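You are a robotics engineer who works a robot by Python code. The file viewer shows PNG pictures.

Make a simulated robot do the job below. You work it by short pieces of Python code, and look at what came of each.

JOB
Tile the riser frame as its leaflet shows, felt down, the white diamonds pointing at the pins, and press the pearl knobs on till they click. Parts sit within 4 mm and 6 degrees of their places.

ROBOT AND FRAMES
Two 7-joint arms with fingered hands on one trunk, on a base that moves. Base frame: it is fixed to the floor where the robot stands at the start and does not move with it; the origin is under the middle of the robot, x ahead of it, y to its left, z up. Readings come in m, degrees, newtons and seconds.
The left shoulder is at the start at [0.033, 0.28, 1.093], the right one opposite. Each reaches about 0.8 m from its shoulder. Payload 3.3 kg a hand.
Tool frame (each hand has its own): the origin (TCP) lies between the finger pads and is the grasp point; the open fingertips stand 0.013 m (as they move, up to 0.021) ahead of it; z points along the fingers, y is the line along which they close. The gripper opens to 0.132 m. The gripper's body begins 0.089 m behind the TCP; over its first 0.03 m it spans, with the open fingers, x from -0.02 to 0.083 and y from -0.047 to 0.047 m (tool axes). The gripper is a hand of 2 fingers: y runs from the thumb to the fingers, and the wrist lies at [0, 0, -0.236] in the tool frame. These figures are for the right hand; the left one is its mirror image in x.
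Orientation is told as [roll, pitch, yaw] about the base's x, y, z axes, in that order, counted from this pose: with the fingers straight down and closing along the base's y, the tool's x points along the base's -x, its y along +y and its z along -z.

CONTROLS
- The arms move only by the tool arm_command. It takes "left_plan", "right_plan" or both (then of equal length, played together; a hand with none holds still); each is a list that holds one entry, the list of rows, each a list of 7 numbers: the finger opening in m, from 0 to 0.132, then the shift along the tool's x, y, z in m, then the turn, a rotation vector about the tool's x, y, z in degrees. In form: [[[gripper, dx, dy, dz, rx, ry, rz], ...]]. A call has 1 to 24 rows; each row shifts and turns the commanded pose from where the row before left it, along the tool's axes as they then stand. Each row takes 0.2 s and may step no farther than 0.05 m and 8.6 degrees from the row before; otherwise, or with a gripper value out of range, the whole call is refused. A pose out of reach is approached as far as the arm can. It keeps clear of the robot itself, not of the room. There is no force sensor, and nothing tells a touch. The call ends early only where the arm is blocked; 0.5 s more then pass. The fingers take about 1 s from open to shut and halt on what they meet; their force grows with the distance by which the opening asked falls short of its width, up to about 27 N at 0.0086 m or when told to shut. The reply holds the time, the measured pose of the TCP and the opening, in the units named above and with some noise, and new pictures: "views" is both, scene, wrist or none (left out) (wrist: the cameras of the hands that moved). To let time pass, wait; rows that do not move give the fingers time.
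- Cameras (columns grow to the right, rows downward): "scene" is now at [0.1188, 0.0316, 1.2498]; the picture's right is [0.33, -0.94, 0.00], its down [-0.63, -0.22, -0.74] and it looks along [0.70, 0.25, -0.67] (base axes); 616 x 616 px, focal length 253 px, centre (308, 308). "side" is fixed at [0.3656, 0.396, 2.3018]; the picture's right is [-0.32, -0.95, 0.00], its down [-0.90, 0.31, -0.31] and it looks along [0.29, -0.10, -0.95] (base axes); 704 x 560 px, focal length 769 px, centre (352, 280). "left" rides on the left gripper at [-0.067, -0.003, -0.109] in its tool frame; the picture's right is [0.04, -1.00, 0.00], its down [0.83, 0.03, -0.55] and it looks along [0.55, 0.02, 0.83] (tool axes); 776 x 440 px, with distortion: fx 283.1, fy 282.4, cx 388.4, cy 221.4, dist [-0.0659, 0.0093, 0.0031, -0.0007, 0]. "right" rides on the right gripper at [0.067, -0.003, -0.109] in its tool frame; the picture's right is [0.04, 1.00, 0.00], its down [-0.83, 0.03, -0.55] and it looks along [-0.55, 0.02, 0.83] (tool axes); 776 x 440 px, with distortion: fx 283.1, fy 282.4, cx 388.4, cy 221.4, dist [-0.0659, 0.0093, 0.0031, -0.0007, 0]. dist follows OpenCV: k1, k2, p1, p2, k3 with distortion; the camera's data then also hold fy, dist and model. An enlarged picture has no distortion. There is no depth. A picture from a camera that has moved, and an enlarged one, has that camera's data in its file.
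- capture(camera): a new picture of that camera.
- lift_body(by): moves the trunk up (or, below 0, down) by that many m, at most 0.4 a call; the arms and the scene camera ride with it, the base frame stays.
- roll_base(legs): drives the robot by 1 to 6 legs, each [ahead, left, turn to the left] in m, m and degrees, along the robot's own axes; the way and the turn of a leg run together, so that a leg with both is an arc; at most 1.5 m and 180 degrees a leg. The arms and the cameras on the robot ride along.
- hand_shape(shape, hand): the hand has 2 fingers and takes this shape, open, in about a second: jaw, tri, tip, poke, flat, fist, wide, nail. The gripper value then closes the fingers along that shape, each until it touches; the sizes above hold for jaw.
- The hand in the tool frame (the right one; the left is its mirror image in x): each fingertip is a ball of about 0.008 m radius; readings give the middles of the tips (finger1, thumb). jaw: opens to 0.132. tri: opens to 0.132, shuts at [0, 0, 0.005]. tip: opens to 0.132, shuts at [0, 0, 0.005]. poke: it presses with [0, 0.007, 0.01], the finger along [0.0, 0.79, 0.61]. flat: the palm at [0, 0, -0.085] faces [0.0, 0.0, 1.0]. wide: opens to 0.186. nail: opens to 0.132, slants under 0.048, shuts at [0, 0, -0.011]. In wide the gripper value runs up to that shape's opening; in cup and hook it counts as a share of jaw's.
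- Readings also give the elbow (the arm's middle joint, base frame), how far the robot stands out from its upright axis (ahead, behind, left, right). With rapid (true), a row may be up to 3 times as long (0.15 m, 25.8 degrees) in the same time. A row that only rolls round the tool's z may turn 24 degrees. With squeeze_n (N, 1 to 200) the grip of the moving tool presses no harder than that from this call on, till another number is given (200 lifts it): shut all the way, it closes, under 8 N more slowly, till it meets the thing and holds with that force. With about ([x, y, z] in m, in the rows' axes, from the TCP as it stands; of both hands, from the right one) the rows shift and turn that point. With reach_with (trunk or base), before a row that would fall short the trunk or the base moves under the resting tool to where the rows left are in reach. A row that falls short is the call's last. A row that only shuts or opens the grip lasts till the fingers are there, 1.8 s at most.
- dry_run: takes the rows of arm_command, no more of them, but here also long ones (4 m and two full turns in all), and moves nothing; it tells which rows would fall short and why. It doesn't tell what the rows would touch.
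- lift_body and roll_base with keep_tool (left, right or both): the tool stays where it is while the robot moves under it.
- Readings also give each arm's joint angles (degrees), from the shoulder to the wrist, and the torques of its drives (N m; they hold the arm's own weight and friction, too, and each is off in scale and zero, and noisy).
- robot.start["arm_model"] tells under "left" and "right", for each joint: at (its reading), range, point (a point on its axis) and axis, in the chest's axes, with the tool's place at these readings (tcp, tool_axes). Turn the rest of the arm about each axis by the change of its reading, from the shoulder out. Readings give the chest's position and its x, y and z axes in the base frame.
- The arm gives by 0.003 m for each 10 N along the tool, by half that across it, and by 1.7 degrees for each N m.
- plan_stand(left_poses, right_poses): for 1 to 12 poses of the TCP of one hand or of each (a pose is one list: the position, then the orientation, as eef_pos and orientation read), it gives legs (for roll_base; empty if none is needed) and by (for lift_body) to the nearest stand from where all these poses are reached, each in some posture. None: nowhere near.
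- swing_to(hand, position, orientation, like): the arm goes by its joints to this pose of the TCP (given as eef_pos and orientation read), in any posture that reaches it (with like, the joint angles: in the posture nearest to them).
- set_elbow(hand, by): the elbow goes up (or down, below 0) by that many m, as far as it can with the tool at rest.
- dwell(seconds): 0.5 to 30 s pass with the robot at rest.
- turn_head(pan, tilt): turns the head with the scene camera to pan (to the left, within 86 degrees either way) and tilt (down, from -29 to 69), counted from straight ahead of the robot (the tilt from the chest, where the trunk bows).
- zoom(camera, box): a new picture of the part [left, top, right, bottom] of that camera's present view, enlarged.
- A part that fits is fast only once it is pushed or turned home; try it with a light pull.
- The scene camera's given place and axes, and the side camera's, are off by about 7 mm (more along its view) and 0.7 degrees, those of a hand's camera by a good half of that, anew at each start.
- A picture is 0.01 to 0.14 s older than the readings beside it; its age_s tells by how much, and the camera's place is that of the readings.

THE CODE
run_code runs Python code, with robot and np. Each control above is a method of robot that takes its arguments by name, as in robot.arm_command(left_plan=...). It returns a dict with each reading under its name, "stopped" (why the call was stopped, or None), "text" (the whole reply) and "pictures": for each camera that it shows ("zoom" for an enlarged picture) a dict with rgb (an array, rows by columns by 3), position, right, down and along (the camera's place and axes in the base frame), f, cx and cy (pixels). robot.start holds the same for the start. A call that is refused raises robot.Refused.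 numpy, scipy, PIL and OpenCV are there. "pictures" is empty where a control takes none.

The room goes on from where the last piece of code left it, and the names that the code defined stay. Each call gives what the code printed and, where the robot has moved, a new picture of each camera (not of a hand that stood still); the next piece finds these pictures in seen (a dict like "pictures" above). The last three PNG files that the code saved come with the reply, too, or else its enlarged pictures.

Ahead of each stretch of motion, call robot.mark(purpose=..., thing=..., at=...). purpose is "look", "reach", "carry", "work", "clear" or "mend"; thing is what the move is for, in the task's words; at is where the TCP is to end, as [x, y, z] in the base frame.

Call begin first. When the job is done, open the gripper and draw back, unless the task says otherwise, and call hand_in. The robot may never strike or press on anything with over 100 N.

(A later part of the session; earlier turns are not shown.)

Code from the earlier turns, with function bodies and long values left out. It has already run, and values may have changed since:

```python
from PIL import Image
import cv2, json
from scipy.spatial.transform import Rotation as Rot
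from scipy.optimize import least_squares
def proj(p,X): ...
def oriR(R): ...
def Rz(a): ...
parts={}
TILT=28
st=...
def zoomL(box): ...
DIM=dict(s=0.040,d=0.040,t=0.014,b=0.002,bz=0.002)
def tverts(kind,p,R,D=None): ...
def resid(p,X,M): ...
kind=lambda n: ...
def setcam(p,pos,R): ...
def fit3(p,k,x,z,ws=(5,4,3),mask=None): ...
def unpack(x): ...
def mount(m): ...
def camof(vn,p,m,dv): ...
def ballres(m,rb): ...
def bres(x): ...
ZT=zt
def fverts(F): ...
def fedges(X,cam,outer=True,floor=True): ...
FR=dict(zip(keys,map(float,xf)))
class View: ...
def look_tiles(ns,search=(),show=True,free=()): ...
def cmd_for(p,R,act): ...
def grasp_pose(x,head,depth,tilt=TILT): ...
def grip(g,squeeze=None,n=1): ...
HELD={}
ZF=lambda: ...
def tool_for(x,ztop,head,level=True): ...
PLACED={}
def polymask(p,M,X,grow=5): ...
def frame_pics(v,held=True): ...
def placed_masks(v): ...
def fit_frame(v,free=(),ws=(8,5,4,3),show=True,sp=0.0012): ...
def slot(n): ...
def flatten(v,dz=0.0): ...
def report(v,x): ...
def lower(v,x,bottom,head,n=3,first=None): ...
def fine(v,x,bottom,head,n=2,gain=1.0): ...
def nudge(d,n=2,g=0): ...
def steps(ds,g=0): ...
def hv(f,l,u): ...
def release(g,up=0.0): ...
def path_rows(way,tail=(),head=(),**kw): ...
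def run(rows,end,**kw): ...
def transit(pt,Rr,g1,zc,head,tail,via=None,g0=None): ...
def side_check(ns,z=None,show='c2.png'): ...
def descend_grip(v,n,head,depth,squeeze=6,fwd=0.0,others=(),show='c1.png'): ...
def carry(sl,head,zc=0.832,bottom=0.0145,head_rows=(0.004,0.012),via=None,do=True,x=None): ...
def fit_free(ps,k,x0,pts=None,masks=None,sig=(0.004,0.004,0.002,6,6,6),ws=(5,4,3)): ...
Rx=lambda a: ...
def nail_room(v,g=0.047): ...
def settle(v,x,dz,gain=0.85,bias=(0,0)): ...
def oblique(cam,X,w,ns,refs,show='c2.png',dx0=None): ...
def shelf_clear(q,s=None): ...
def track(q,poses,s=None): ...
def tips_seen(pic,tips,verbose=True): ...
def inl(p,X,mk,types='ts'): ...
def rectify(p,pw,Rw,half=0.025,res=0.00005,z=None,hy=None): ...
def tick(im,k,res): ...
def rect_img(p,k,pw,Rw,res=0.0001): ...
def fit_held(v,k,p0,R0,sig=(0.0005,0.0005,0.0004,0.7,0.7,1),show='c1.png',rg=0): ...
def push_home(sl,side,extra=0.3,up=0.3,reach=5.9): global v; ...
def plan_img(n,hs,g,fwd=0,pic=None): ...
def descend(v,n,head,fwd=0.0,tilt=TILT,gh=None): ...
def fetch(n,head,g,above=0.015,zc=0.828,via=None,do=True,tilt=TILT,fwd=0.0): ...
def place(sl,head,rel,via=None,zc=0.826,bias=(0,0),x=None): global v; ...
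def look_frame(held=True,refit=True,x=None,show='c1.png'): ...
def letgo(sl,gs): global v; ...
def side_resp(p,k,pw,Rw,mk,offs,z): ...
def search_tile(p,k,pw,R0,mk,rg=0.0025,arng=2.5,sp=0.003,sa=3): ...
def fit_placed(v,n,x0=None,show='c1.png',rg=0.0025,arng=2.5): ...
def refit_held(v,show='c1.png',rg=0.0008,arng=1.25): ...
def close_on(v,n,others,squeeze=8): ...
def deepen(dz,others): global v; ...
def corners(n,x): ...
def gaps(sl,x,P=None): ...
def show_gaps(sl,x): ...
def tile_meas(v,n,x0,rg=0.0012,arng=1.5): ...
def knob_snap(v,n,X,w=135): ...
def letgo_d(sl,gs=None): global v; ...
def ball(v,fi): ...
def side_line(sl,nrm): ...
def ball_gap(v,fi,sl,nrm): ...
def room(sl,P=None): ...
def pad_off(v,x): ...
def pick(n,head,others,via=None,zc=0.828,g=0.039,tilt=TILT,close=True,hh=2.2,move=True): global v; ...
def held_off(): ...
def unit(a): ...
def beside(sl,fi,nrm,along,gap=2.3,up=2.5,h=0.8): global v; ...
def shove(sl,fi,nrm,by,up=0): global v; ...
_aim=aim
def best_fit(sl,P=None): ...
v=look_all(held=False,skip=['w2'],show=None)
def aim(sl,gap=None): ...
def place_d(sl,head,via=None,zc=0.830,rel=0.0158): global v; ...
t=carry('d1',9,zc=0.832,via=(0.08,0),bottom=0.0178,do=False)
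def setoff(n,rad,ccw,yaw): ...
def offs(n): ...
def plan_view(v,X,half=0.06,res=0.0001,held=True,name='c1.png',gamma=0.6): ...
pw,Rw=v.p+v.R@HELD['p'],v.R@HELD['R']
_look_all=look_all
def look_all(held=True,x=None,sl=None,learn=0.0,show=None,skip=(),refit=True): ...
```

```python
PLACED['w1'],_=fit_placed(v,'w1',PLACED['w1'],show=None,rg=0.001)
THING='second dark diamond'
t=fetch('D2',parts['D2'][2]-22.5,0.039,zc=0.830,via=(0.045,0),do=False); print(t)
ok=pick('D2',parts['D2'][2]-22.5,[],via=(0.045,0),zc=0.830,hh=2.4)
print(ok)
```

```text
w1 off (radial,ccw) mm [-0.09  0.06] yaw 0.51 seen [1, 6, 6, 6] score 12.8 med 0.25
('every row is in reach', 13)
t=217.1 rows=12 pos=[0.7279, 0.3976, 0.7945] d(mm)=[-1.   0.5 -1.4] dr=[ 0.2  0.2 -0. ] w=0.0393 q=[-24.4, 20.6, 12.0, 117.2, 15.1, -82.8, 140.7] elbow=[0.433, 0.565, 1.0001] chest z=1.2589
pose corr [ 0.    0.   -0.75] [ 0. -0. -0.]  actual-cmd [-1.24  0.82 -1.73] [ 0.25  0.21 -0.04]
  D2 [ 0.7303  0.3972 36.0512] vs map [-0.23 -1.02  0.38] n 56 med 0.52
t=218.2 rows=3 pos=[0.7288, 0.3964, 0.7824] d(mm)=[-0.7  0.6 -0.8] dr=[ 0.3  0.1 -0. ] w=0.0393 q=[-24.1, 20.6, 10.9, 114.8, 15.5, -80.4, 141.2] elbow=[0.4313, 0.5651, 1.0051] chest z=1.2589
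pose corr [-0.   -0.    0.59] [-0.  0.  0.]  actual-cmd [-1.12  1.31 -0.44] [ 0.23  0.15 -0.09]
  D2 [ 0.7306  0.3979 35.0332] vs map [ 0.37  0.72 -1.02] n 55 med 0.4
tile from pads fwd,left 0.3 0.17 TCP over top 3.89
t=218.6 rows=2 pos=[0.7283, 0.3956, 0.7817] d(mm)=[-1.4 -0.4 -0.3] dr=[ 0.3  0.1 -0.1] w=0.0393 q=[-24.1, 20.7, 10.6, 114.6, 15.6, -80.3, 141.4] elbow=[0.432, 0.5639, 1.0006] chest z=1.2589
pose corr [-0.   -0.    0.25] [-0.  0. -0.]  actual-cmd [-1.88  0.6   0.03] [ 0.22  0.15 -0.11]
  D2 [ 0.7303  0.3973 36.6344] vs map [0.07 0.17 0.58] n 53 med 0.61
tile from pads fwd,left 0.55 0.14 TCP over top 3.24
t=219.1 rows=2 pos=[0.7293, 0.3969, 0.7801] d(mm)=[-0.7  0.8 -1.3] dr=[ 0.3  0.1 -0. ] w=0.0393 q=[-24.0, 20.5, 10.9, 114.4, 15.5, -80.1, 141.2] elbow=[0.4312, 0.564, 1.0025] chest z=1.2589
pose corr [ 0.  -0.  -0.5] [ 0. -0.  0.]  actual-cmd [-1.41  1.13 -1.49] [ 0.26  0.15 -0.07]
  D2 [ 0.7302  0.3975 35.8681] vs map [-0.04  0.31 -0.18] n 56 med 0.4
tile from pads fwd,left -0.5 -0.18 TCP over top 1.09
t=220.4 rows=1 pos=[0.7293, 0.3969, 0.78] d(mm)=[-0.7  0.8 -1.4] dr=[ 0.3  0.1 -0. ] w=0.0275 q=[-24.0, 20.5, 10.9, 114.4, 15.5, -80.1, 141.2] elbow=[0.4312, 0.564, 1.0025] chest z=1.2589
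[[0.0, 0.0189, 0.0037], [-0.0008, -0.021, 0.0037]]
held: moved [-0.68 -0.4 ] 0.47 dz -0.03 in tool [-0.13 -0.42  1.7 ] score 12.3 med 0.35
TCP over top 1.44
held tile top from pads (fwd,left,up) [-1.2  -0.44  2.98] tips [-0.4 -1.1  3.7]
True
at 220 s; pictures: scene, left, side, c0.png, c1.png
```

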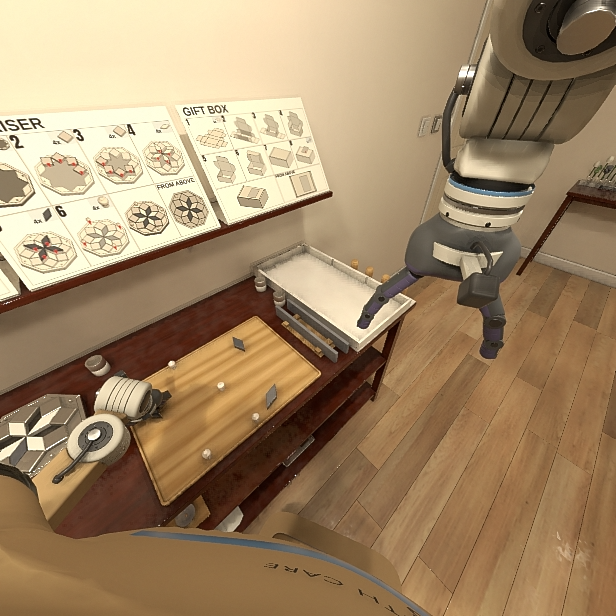

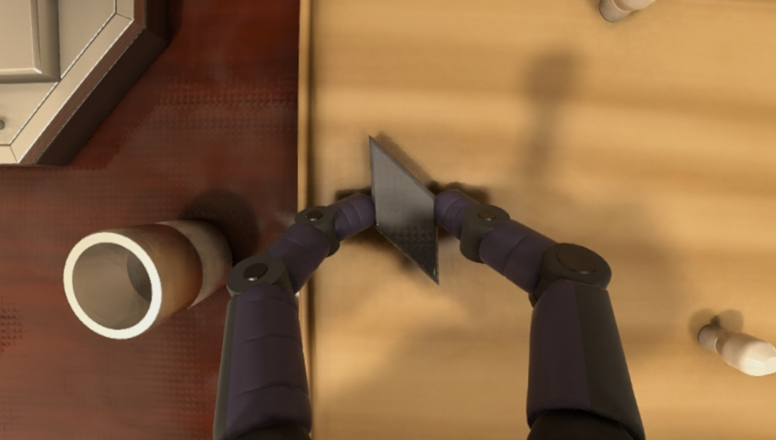

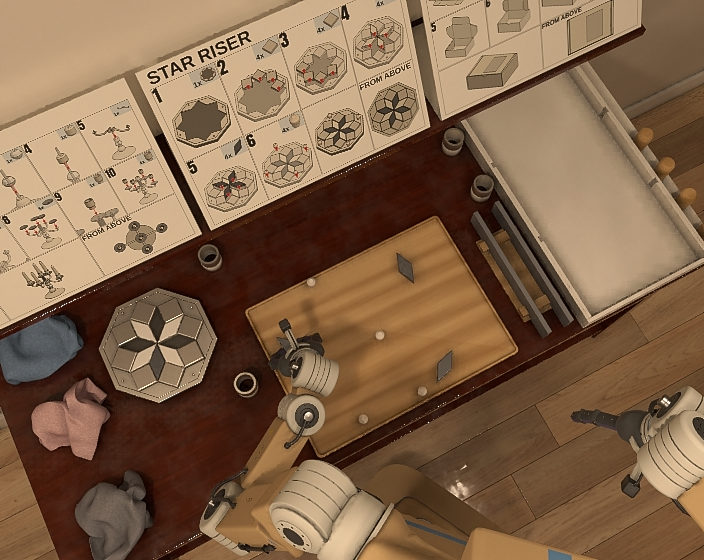

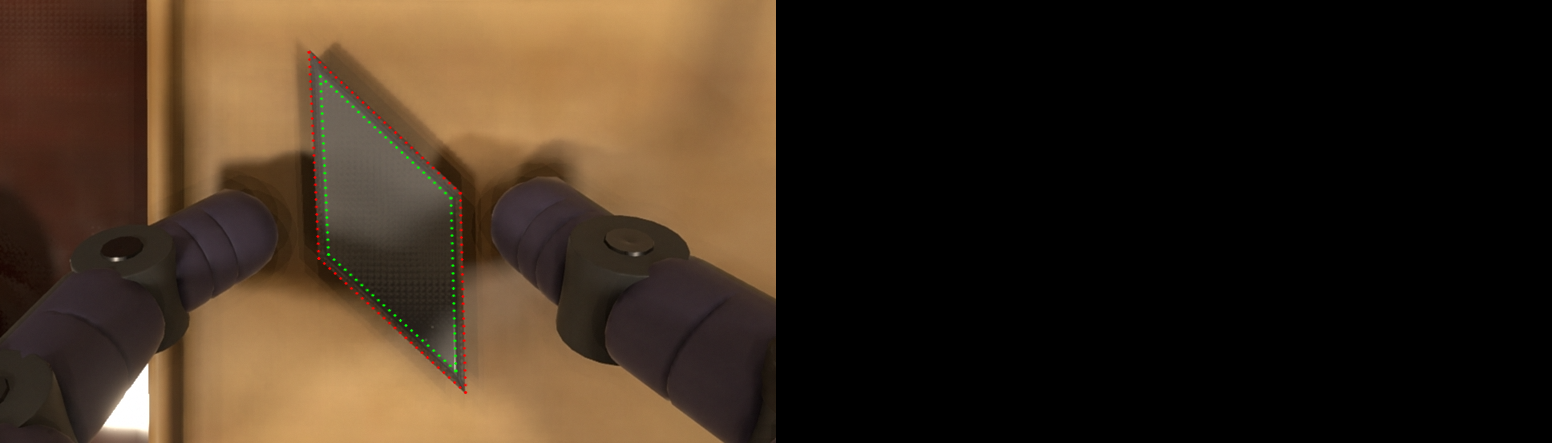

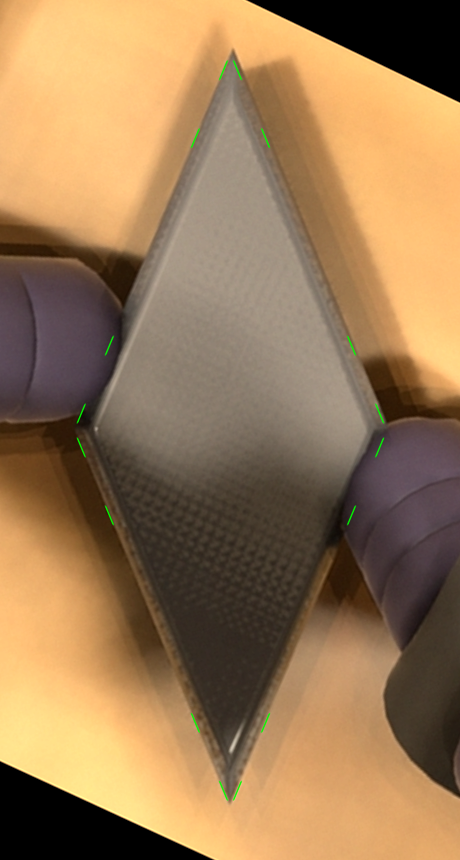

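```python
def held_fix(top,bot,ref=((230,53),(230,807))):
    """correct the held diamond's pose from where its two tips lie in the straightened picture"""
    pw,Rw=v.p+v.R@HELD['p'],v.R@HELD['R']; t,b=np.array(top,float),np.array(bot,float); c=(t+b)/2-[230,430]; a=np.degrees(np.arctan2(-(t[0]-b[0]),b[1]-t[1]))
    pw=pw+Rw@np.array([-c[1],-c[0],0])*1e-4; Rw=Rz(a)@Rw; HELD.update(p=v.R.T@(pw-v.p),R=v.R.T@Rw); v.held=(pw,Rw)
def held_show(name='c1.png'):
    pw,Rw=v.p+v.R@HELD['p'],v.R@HELD['R']; v.zoom('held',pw,300); im=rectify(v.cam(v.z['held']),pw+[0,0,0.0005],Rw,half=0.043,hy=0.023,res=0.0001)
    Image.fromarray(tick((255*(im/255.)**0.55).astype(np.uint8),'D',0.0001)).save(name)
held_fix((233,48),(230,803))
def hover(sl,head,via=None,zc=0.830):
    global v
    t=carry(sl,head,zc=zc,via=via,bottom=0.0178,x=aim(sl),do=False); print(t)
    if 'every row' not in t[0]: return
    carry(sl,head,zc=zc,via=via,bottom=0.0178,x=aim(sl)); print('shelf',shelf_clear(np.array(st['left_joint angles'])))
    if st['left_width']<0.0215: print('LOST'); return
    v=look_all(sl=sl); held_off(); held_show('c1.png'); plan_view(v,slot(sl),half=0.06,name='c2.png')
hover('d2',54,via=(0.045,0))
```

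```text
('every row is in reach', 12)
t=223.1 rows=12 pos=[0.8124, 0.6105, 0.8067] d(mm)=[ 0.8 -0.1 -1.6] dr=[-0.1  0.  -0.3] w=0.0275 q=[-10.7, 21.4, 46.7, 90.8, 23.8, -85.3, 129.7] elbow=[0.4785, 0.5267, 0.9973] chest z=1.2586
shelf [0.165 0.099]
frame: pose corr [ 0.28 -0.12 -0.52] [-0.01  0.    0.06]  actual-cmd [ 0.2   0.54 -1.47] [-0.07  0.11 -0.15] n 40 med 0.16
tiles: corr [ 0.16  0.01 -0.    0.02] {'s7': [-0.1, -0.1, -0.1], 's0': [0.1, -0.1, -0.2], 's2': [-0.0, -0.0, -0.2], 's3': [-0.1, -0.3, 0.4], 's4': [-0.1, -0.2, -0.1], 's5': [-0.0, 0.1, 0.0], 'w0': [0.0, 0.1, 0.1], 'w1': [0.0, 0.3, -0.1], 'w3': [0.0, 0.1, -0.0], 'd1': [0.1, -0.0, -0.4]}
held: moved [-0.07 -0.01] 0.11 dz 0.04 in tool [-0.5  -0.33  1.9 ] score 12.6 med 0.22
gaps d2 {'s6': [0.13, 0.91], 's5': [1.44, 1.58], 'w3': [-0.01, -0.04], 'w2': [1.59, 1.82]}
tile-slot mm [ 0.78 -0.06] in hand axes (fwd,left) [ 0.41 -0.67] yaw -0.01 bottom over floor 16.03
TCP over tiles 17.47
held tile top from pads (fwd,left,up) [-0.77 -0.35  2.98] tips [-0.4 -1.1  3.7]
at 223 s; pictures: scene, left, side, c1.png, c2.png
```

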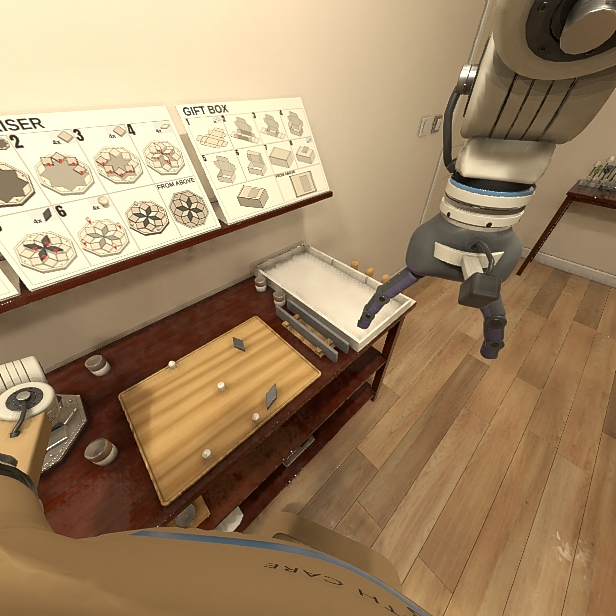

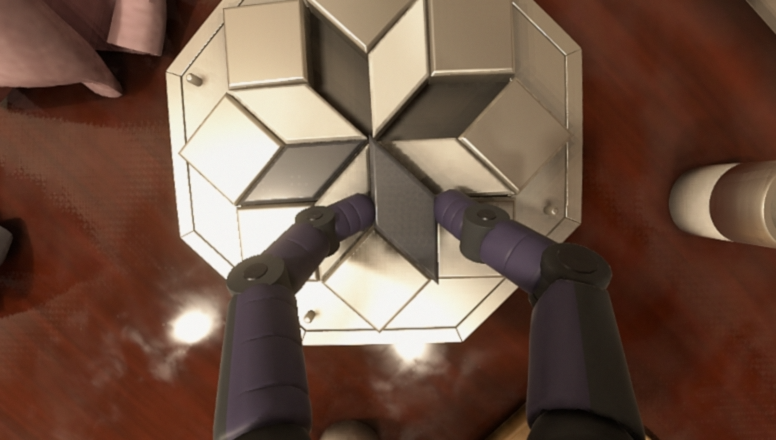

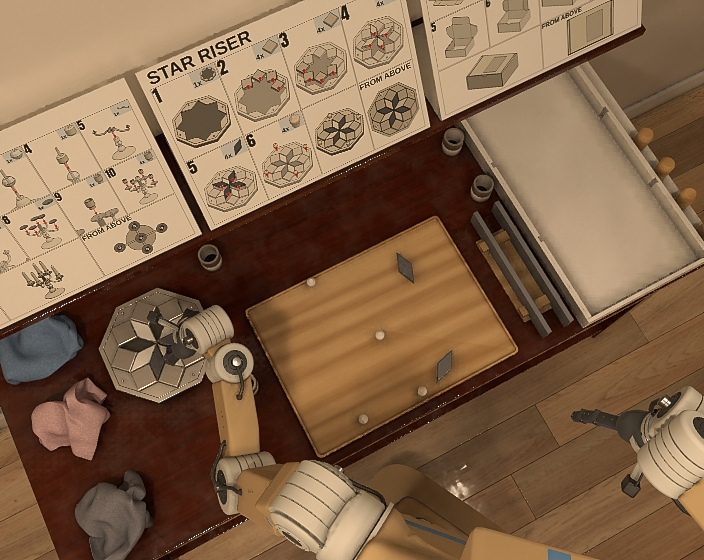

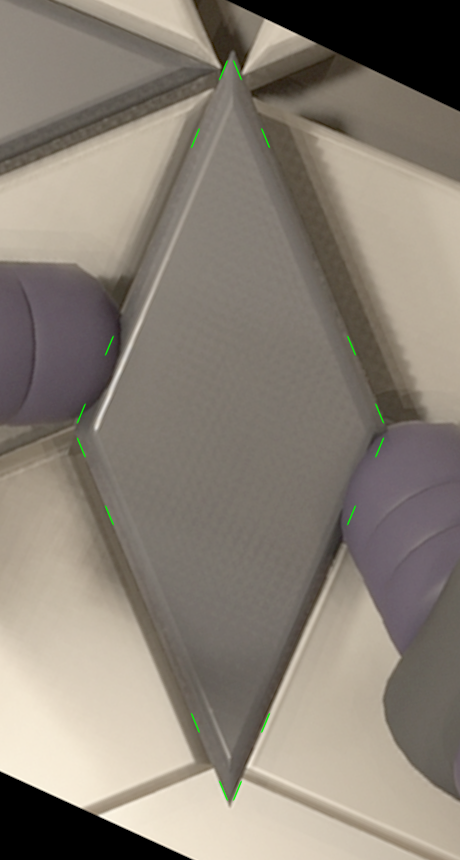

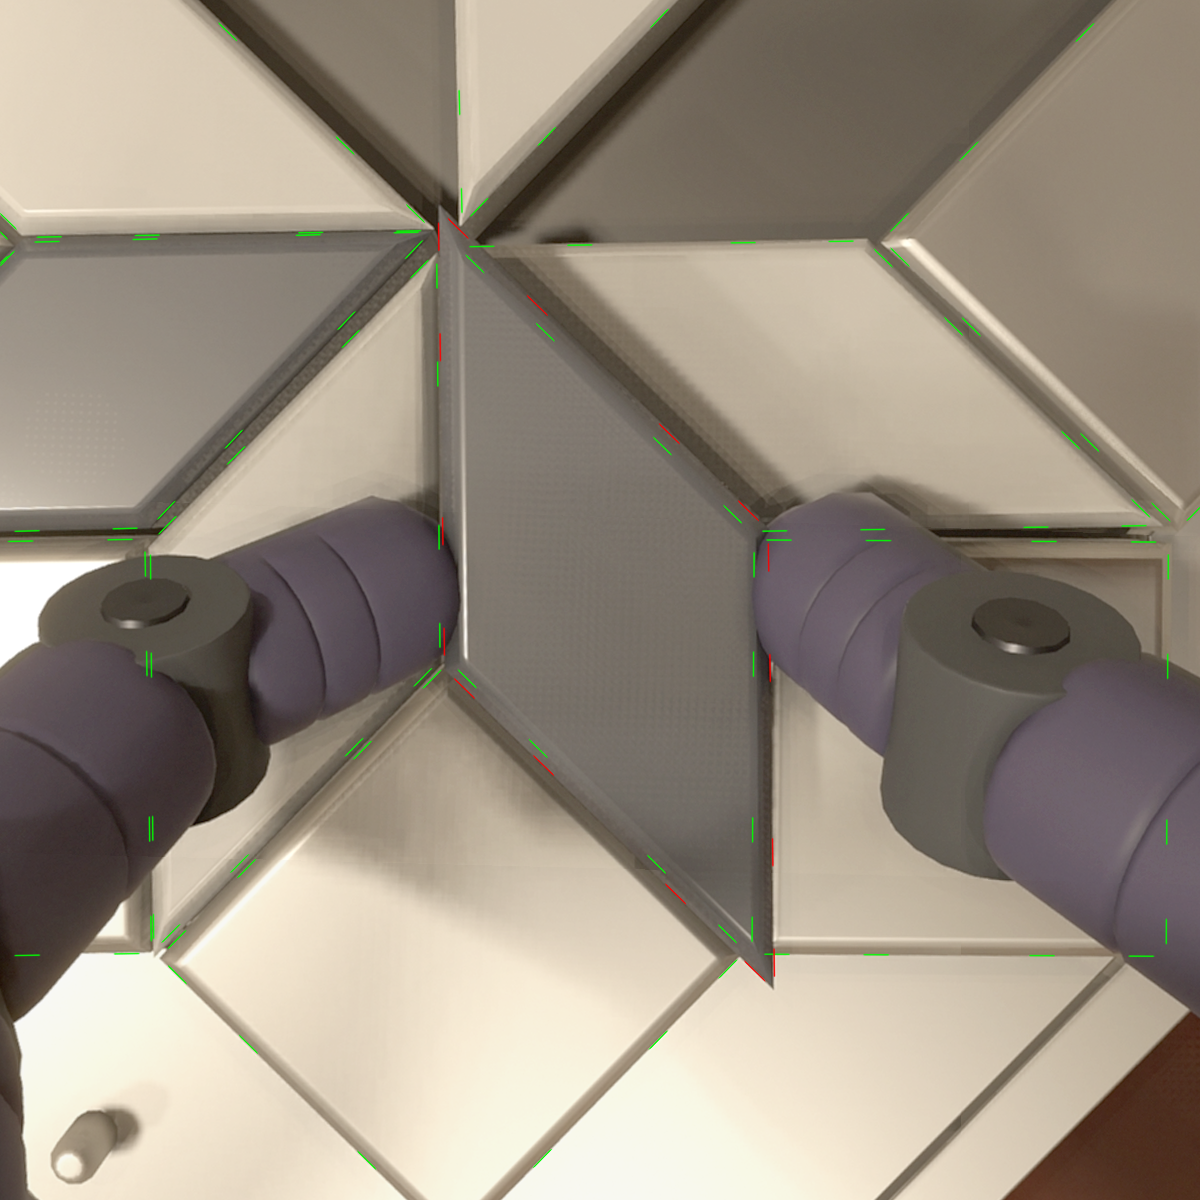

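```python
held_fix((232,50),(230,806))
steps([hv(-0.75,0.25,-0.9),hv(0,0,-0.8)]); v=look_all(sl='d2',refit=False)
```

```text
t=223.9 rows=2 pos=[0.8114, 0.6115, 0.8068] d(mm)=[0.4 1.4 0.2] dr=[-0.1  0.  -0.3] w=0.0275 q=[-10.9, 21.2, 46.6, 91.0, 23.9, -85.1, 129.7] elbow=[0.4779, 0.5332, 0.9961] chest z=1.2586
frame: pose corr [ 0.13  0.12 -0.6 ] [-0.01  0.    0.07]  actual-cmd [-0.21  0.84 -0.55] [-0.1   0.09 -0.17] n 39 med 0.17
tiles: corr [ 0.11 -0.07 -0.02  0.  ] {'s7': [-0.1, -0.1, 0.1], 's0': [0.0, -0.1, -0.0], 's2': [0.1, 0.1, -0.1], 's3': [-0.1, -0.3, 0.4], 's4': [0.3, -0.5, 0.2], 's5': [-0.1, 0.0, 0.2], 'w0': [-0.0, 0.1, 0.1], 'w1': [0.0, 0.3, -0.1], 'w3': [0.1, 0.1, -0.2], 'd1': [0.1, -0.0, -0.4]}
held: moved [-0.07 -0.27] 0.09 dz -0.06 in tool [-0.47 -0.44  1.88] score 12.7 med 0.14
TCP over tiles 16.68
gaps d2 {'s6': [0.98, 1.62], 's5': [0.49, 0.5], 'w3': [0.97, 0.81], 'w2': [0.96, 1.05]}
tile-slot mm [-0.18 -0.13] in hand axes (fwd,left) [-0.21  0.07] yaw -0.21 bottom over floor 15.23
at 224 s; pictures: scene, side, c1.png
```

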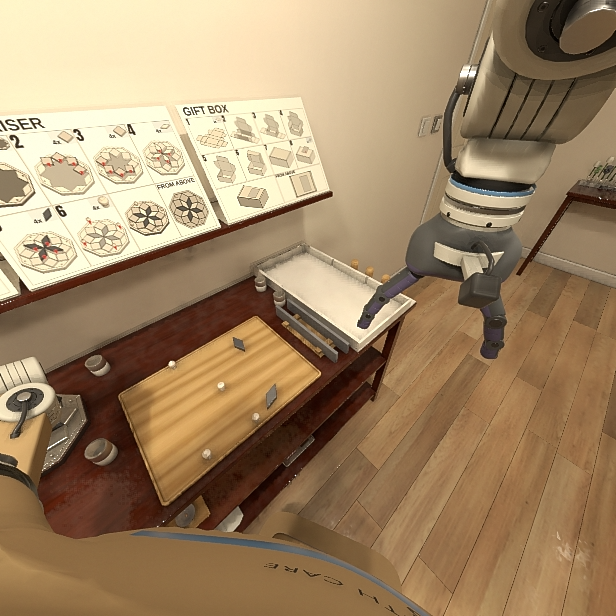

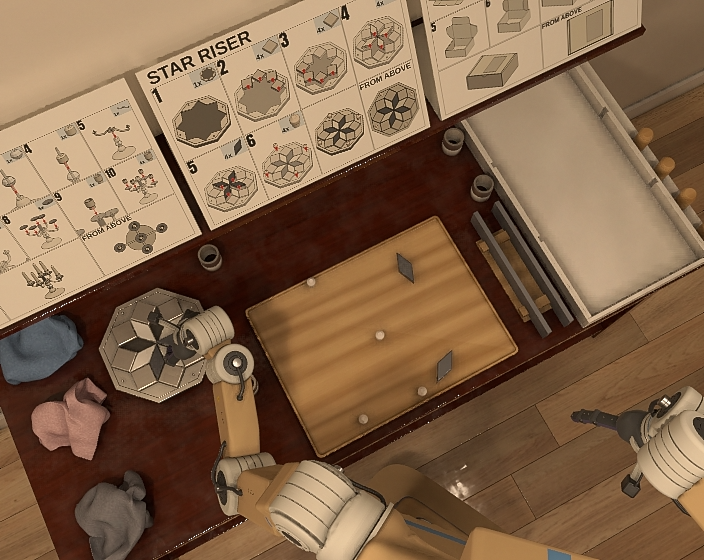

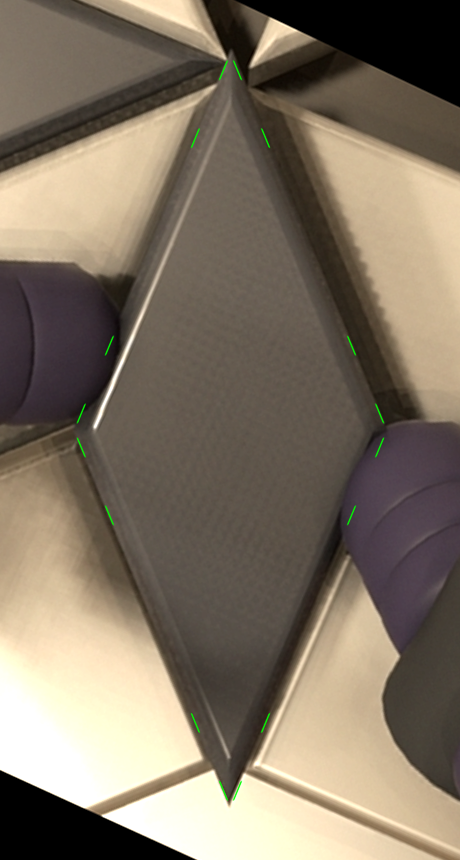

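```python
letgo_d('d2',[0.0255,0.0287,0.032]); plan_view(v,slot('d2'),half=0.05,held=False,name='c2.png')
```

```text
t=224.7 rows=3 pos=[0.8114, 0.6114, 0.8068] d(mm)=[0.4 1.3 0.2] dr=[-0.1  0.  -0.3] w=0.031 q=[-10.9, 21.2, 46.6, 91.0, 23.9, -85.1, 129.7] elbow=[0.4779, 0.5332, 0.9961] chest z=1.2586
[[-0.0004, 0.0223, 0.0053], [-0.0001, -0.0231, 0.0039]]
frame: pose corr [ 0.11  0.03 -0.6 ] [-0.01  0.    0.06]  actual-cmd [-0.28  0.65 -0.49] [-0.1   0.09 -0.19] n 38 med 0.15
tiles: corr [ 0.18 -0.11 -0.1   0.06] {'s6': [0.4, -0.3, 0.1], 's7': [-0.1, -0.1, -0.1], 's0': [0.0, -0.1, -0.3], 's2': [0.1, 0.0, -0.1], 's3': [-0.1, -0.4, 0.7], 's5': [0.0, 0.0, 0.2], 'w0': [0.0, -0.0, 0.1], 'w1': [0.0, 0.2, -0.0], 'w3': [0.0, 0.1, 0.1], 'd1': [-0.0, 0.1, -0.0]}
TCP over tiles 16.65
d2 off (radial,ccw) mm [-1.09 -0.43] yaw -0.74 seen [6, 6, 5, 6] score 13.7 med 0.25
moved on release (fwd,left) [0.22 0.2 ]
gaps d2 {'s6': [1.73, 1.73], 's5': [0.61, -0.03], 'w3': [1.05, 0.25], 'w2': [1.31, 0.76]}
at 225 s; pictures: scene, left, side, c1.png, c2.png
```

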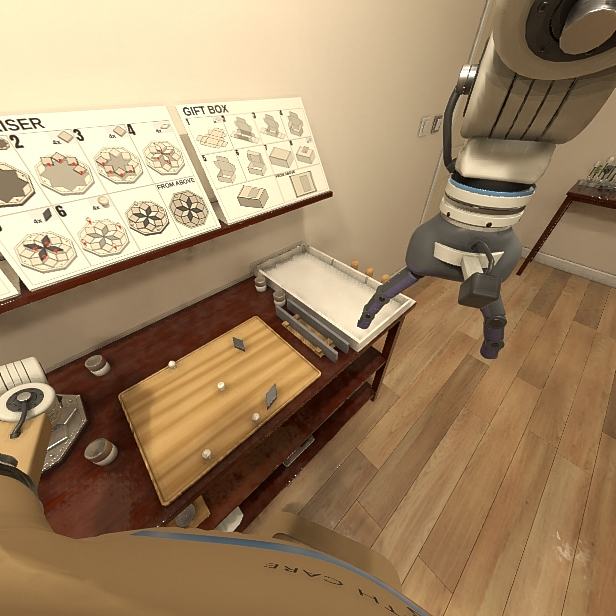

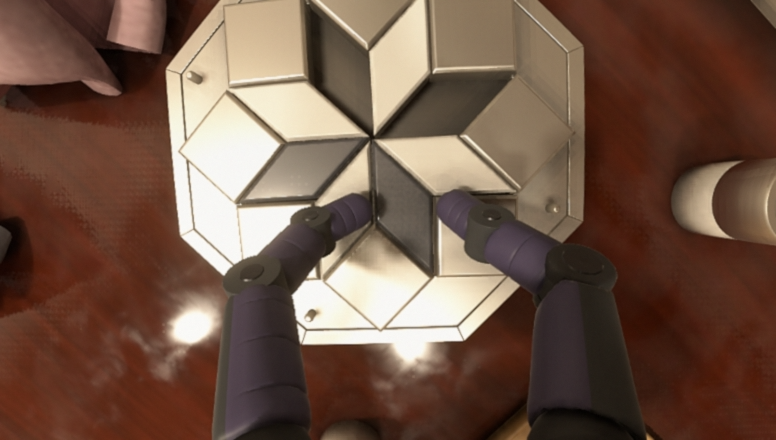

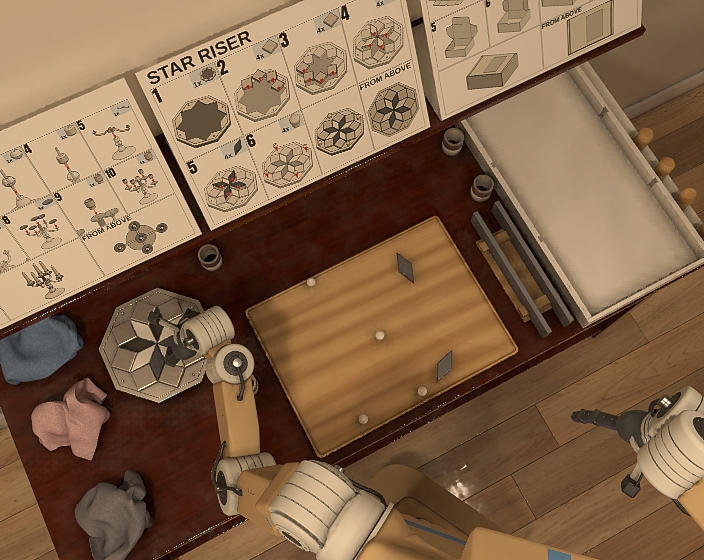

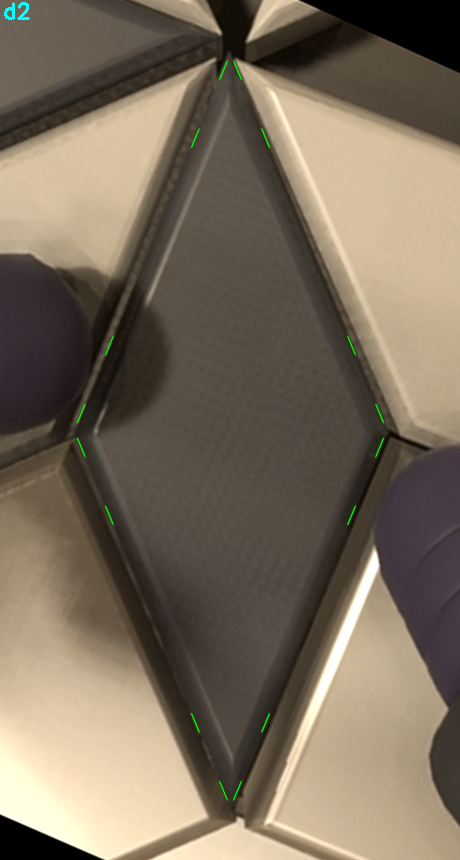

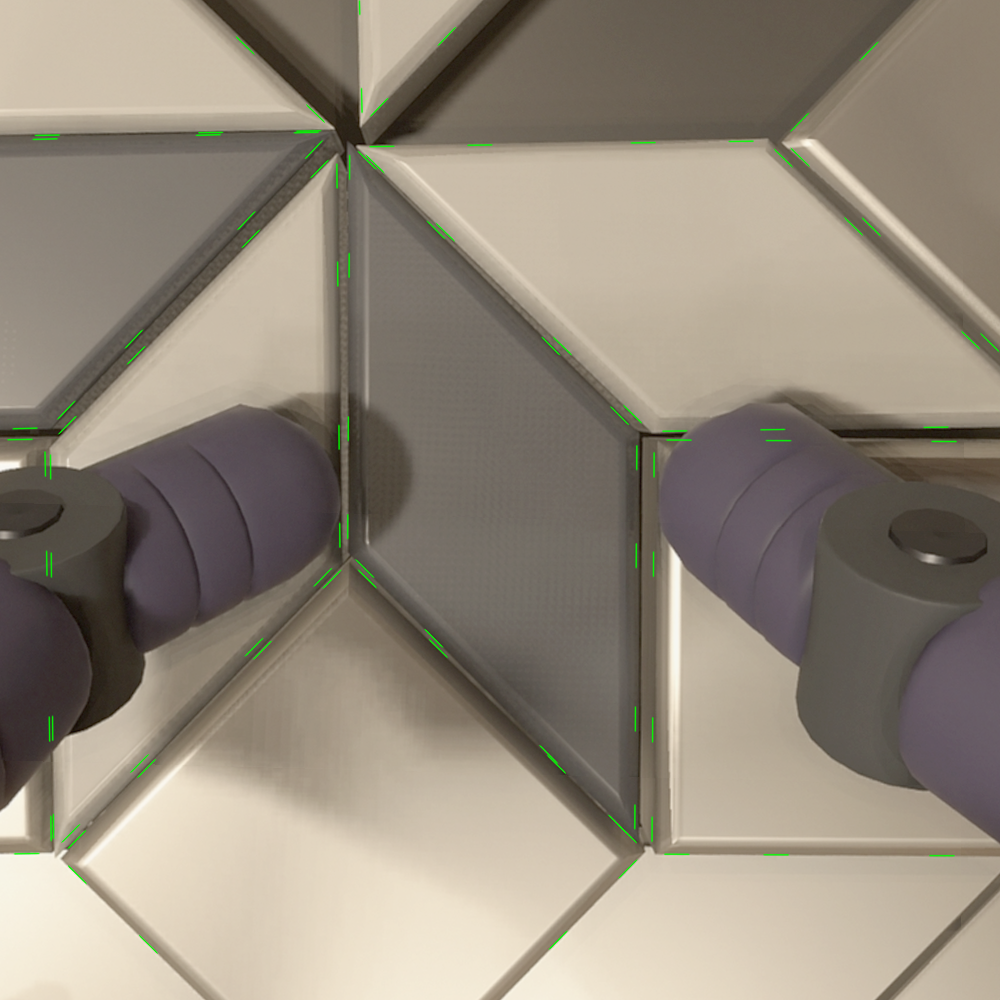

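```python
def pick(n,head,others,via=None,zc=0.828,g=0.039,tilt=TILT,close=True,hh=2.3,move=True):
    global v
    if move: fetch(n,head,g,zc=zc,via=via,tilt=tilt)
    x0=np.array(parts[n]); v=look_tiles([n]+others,free=[n],show=True); x=v.tiles[n]
    rr=resid(v.cam(v.z[n]),tverts(kind(n),np.array([x[0],x[1],ZT]),Rz(x[2])),v.P[n][1])
    if np.linalg.norm(x[:2]-x0[:2])>0.0025 or np.median(abs(rr))>1.1 or len(rr)<30: print('NOT AS MAPPED, stopped above it'); return False
    parts[n]=list(x); descend(v,n,head+0.5*(x[2]-x0[2]),0,tilt,gh=(hh+0.2)*1e-3)
    for k in range(3):
        v=look_tiles([n]+others,free=[n],show=False); f,l,h=pad_off(v,v.tiles[n]); print('tile from pads fwd,left',round(f,2),round(l,2),'TCP over top',round(h,2))
        if (abs(f)<0.75 and 1.0<h<3.0) or k==2: break
        steps([hv(0.7*f,0.5*l,0.7*(hh-h)),hv(0,0,0)],g=g)
    if not close or h>3.1: print('not closed'); return False
    v=close_on(v,n,others); held_off(); held_show(); return True
THING='third dark diamond'
t=fetch('D1',parts['D1'][2]-22.5,0.039,zc=0.830,via=(0.0,0),do=False); print(t)
ok=pick('D1',parts['D1'][2]-22.5,[],via=(0.0,0),zc=0.832)
print(ok, shelf_clear(np.array(st['left_joint angles'])))
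```

```text
('every row is in reach', 18)
t=228.6 rows=17 pos=[0.8157, 0.119, 0.7933] d(mm)=[-1.2 -0.2 -2.6] dr=[0.3 0.2 0. ] w=0.0389 q=[25.2, 16.7, -10.1, 71.1, 1.9, -73.5, 133.8] elbow=[0.548, 0.3669, 1.0157] chest z=1.2602
pose corr [ 0.    0.   -0.82] [-0. -0. -0.]  actual-cmd [-0.89 -0.24 -3.03] [ 0.36  0.24 -0.02]
  D1 [0.8178 0.1192 9.5265] vs map [-0.66 -0.19  0.19] n 56 med 0.25
t=230.1 rows=3 pos=[0.8162, 0.1209, 0.7821] d(mm)=[-0.5  1.  -2. ] dr=[0.3 0.2 0. ] w=0.0389 q=[25.0, 16.4, -10.5, 68.9, 2.5, -71.2, 133.9] elbow=[0.5487, 0.3621, 1.0114] chest z=1.2602
pose corr [-0.    0.   -1.48] [ 0. -0. -0.]  actual-cmd [-0.64  0.41 -3.17] [0.31 0.21 0.03]
  D1 [0.8185 0.1191 9.5531] vs map [ 0.68 -0.01  0.03] n 56 med 0.23
tile from pads fwd,left 0.57 -0.55 TCP over top 2.06
t=231.2 rows=1 pos=[0.8165, 0.121, 0.7821] d(mm)=[-0.2  1.1 -2. ] dr=[0.3 0.2 0. ] w=0.0249 q=[25.0, 16.5, -10.5, 68.9, 2.5, -71.2, 133.9] elbow=[0.5487, 0.3621, 1.0114] chest z=1.2602
[[-0.0002, 0.0212, 0.0045], [-0.0007, -0.0201, 0.0046]]
held: moved [-0.05  1.2 ] 0.29 dz 0.02 in tool [-0.25  0.43  4.09] score 11.6 med 0.3
TCP over top 3.5
held tile top from pads (fwd,left,up) [0.02 0.43 0.93] tips [-0.4  0.6  4.6]
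True [0.227 0.174]
at 231 s; pictures: scene, left, side, c0.png, c1.png
```

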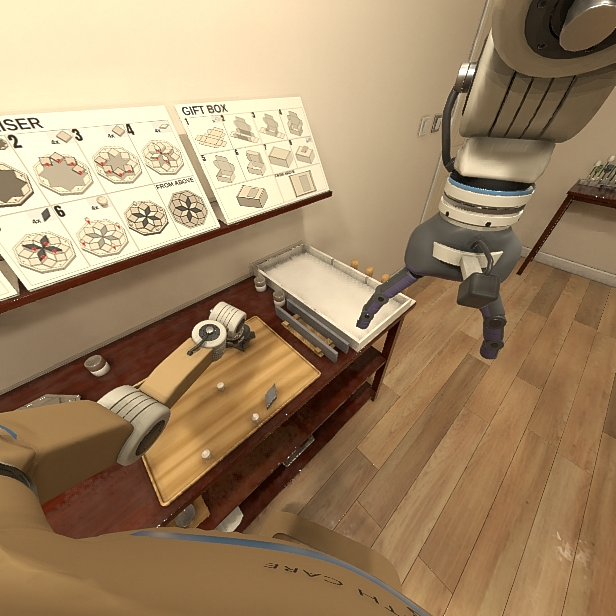

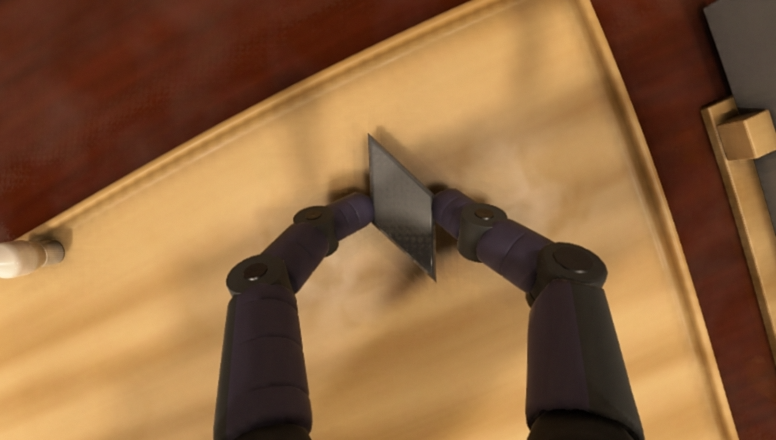

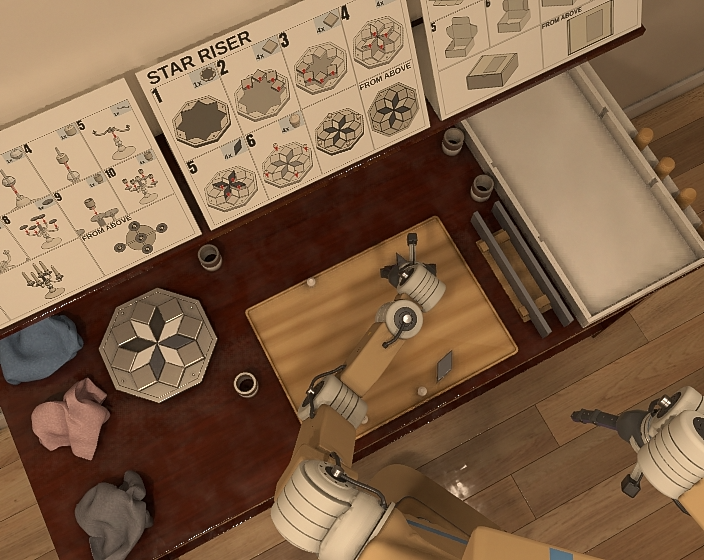

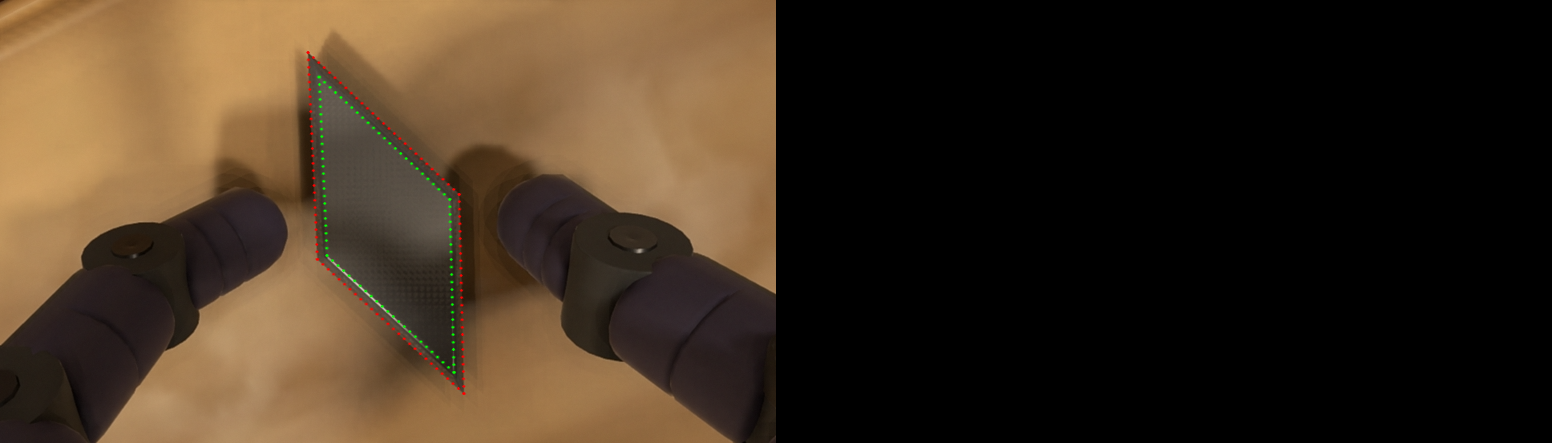

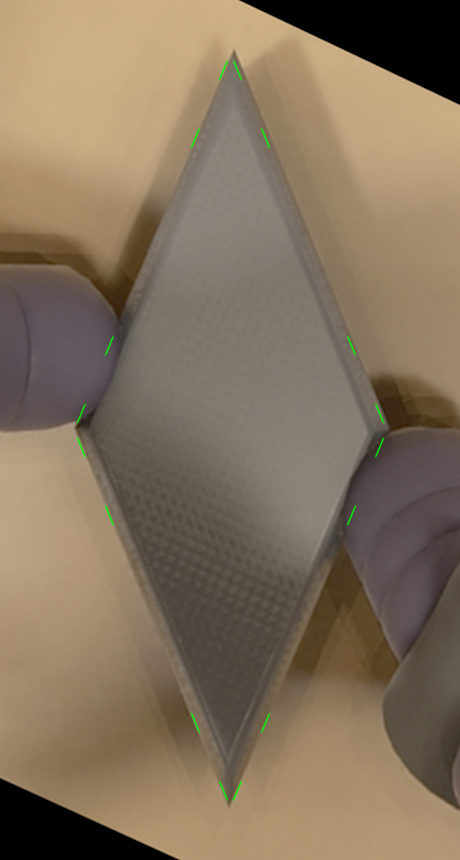

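```python
held_fix((234,49),(229,808)); HELD['p']=HELD['p']+v.R.T@np.array([0,0,0.0009])
hover('d0',54,via=(-0.005,0),zc=0.832)
```

```text
('every row is in reach', 19)
t=235.4 rows=19 pos=[0.8276, 0.6846, 0.8081] d(mm)=[-1.9  0.5 -1.4] dr=[ 0.2 -0.1 -0.1] w=0.025 q=[-6.9, 24.0, 62.9, 80.5, 12.9, -78.7, 123.6] elbow=[0.5001, 0.5328, 1.0044] chest z=1.2583
shelf [0.133 0.073]
frame: pose corr [ 0.06 -0.26  0.77] [-0.02  0.    0.05]  actual-cmd [-1.79  0.75 -0.33] [ 0.09 -0.07 -0.05] n 44 med 0.17
tiles: corr [ 0.11  0.04 -0.05 -0.05] {'s7': [-0.2, 0.0, 0.2], 's0': [0.0, -0.0, -0.1], 's1': [-0.2, 0.1, -0.2], 's2': [0.0, 0.1, 0.1], 's4': [-0.6, 0.1, 0.3], 's5': [0.0, 0.3, 0.1], 'w0': [0.5, 0.2, 0.3], 'w2': [-0.2, -0.1, 0.2], 'd1': [0.3, -0.0, 0.2], 'd2': [0.1, -0.3, 0.1]}
held: moved [-0.13  0.27] -0.37 dz 0.04 in tool [-0.97  0.62  3.45] score 12.0 med 0.17
gaps d0 {'s1': [2.3, 2.43], 's2': [0.27, -0.36], 'w0': [2.95, 2.38], 'w1': [-0.01, -0.29]}
tile-slot mm [-1.32  0.47] in hand axes (fwd,left) [-0.38  1.35] yaw -0.47 bottom over floor 17.12
TCP over tiles 19.71
held tile top from pads (fwd,left,up) [0.36 0.61 1.83] tips [-0.1  0.6  4.4]
at 235 s; pictures: scene, left, side, c1.png, c2.png
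```

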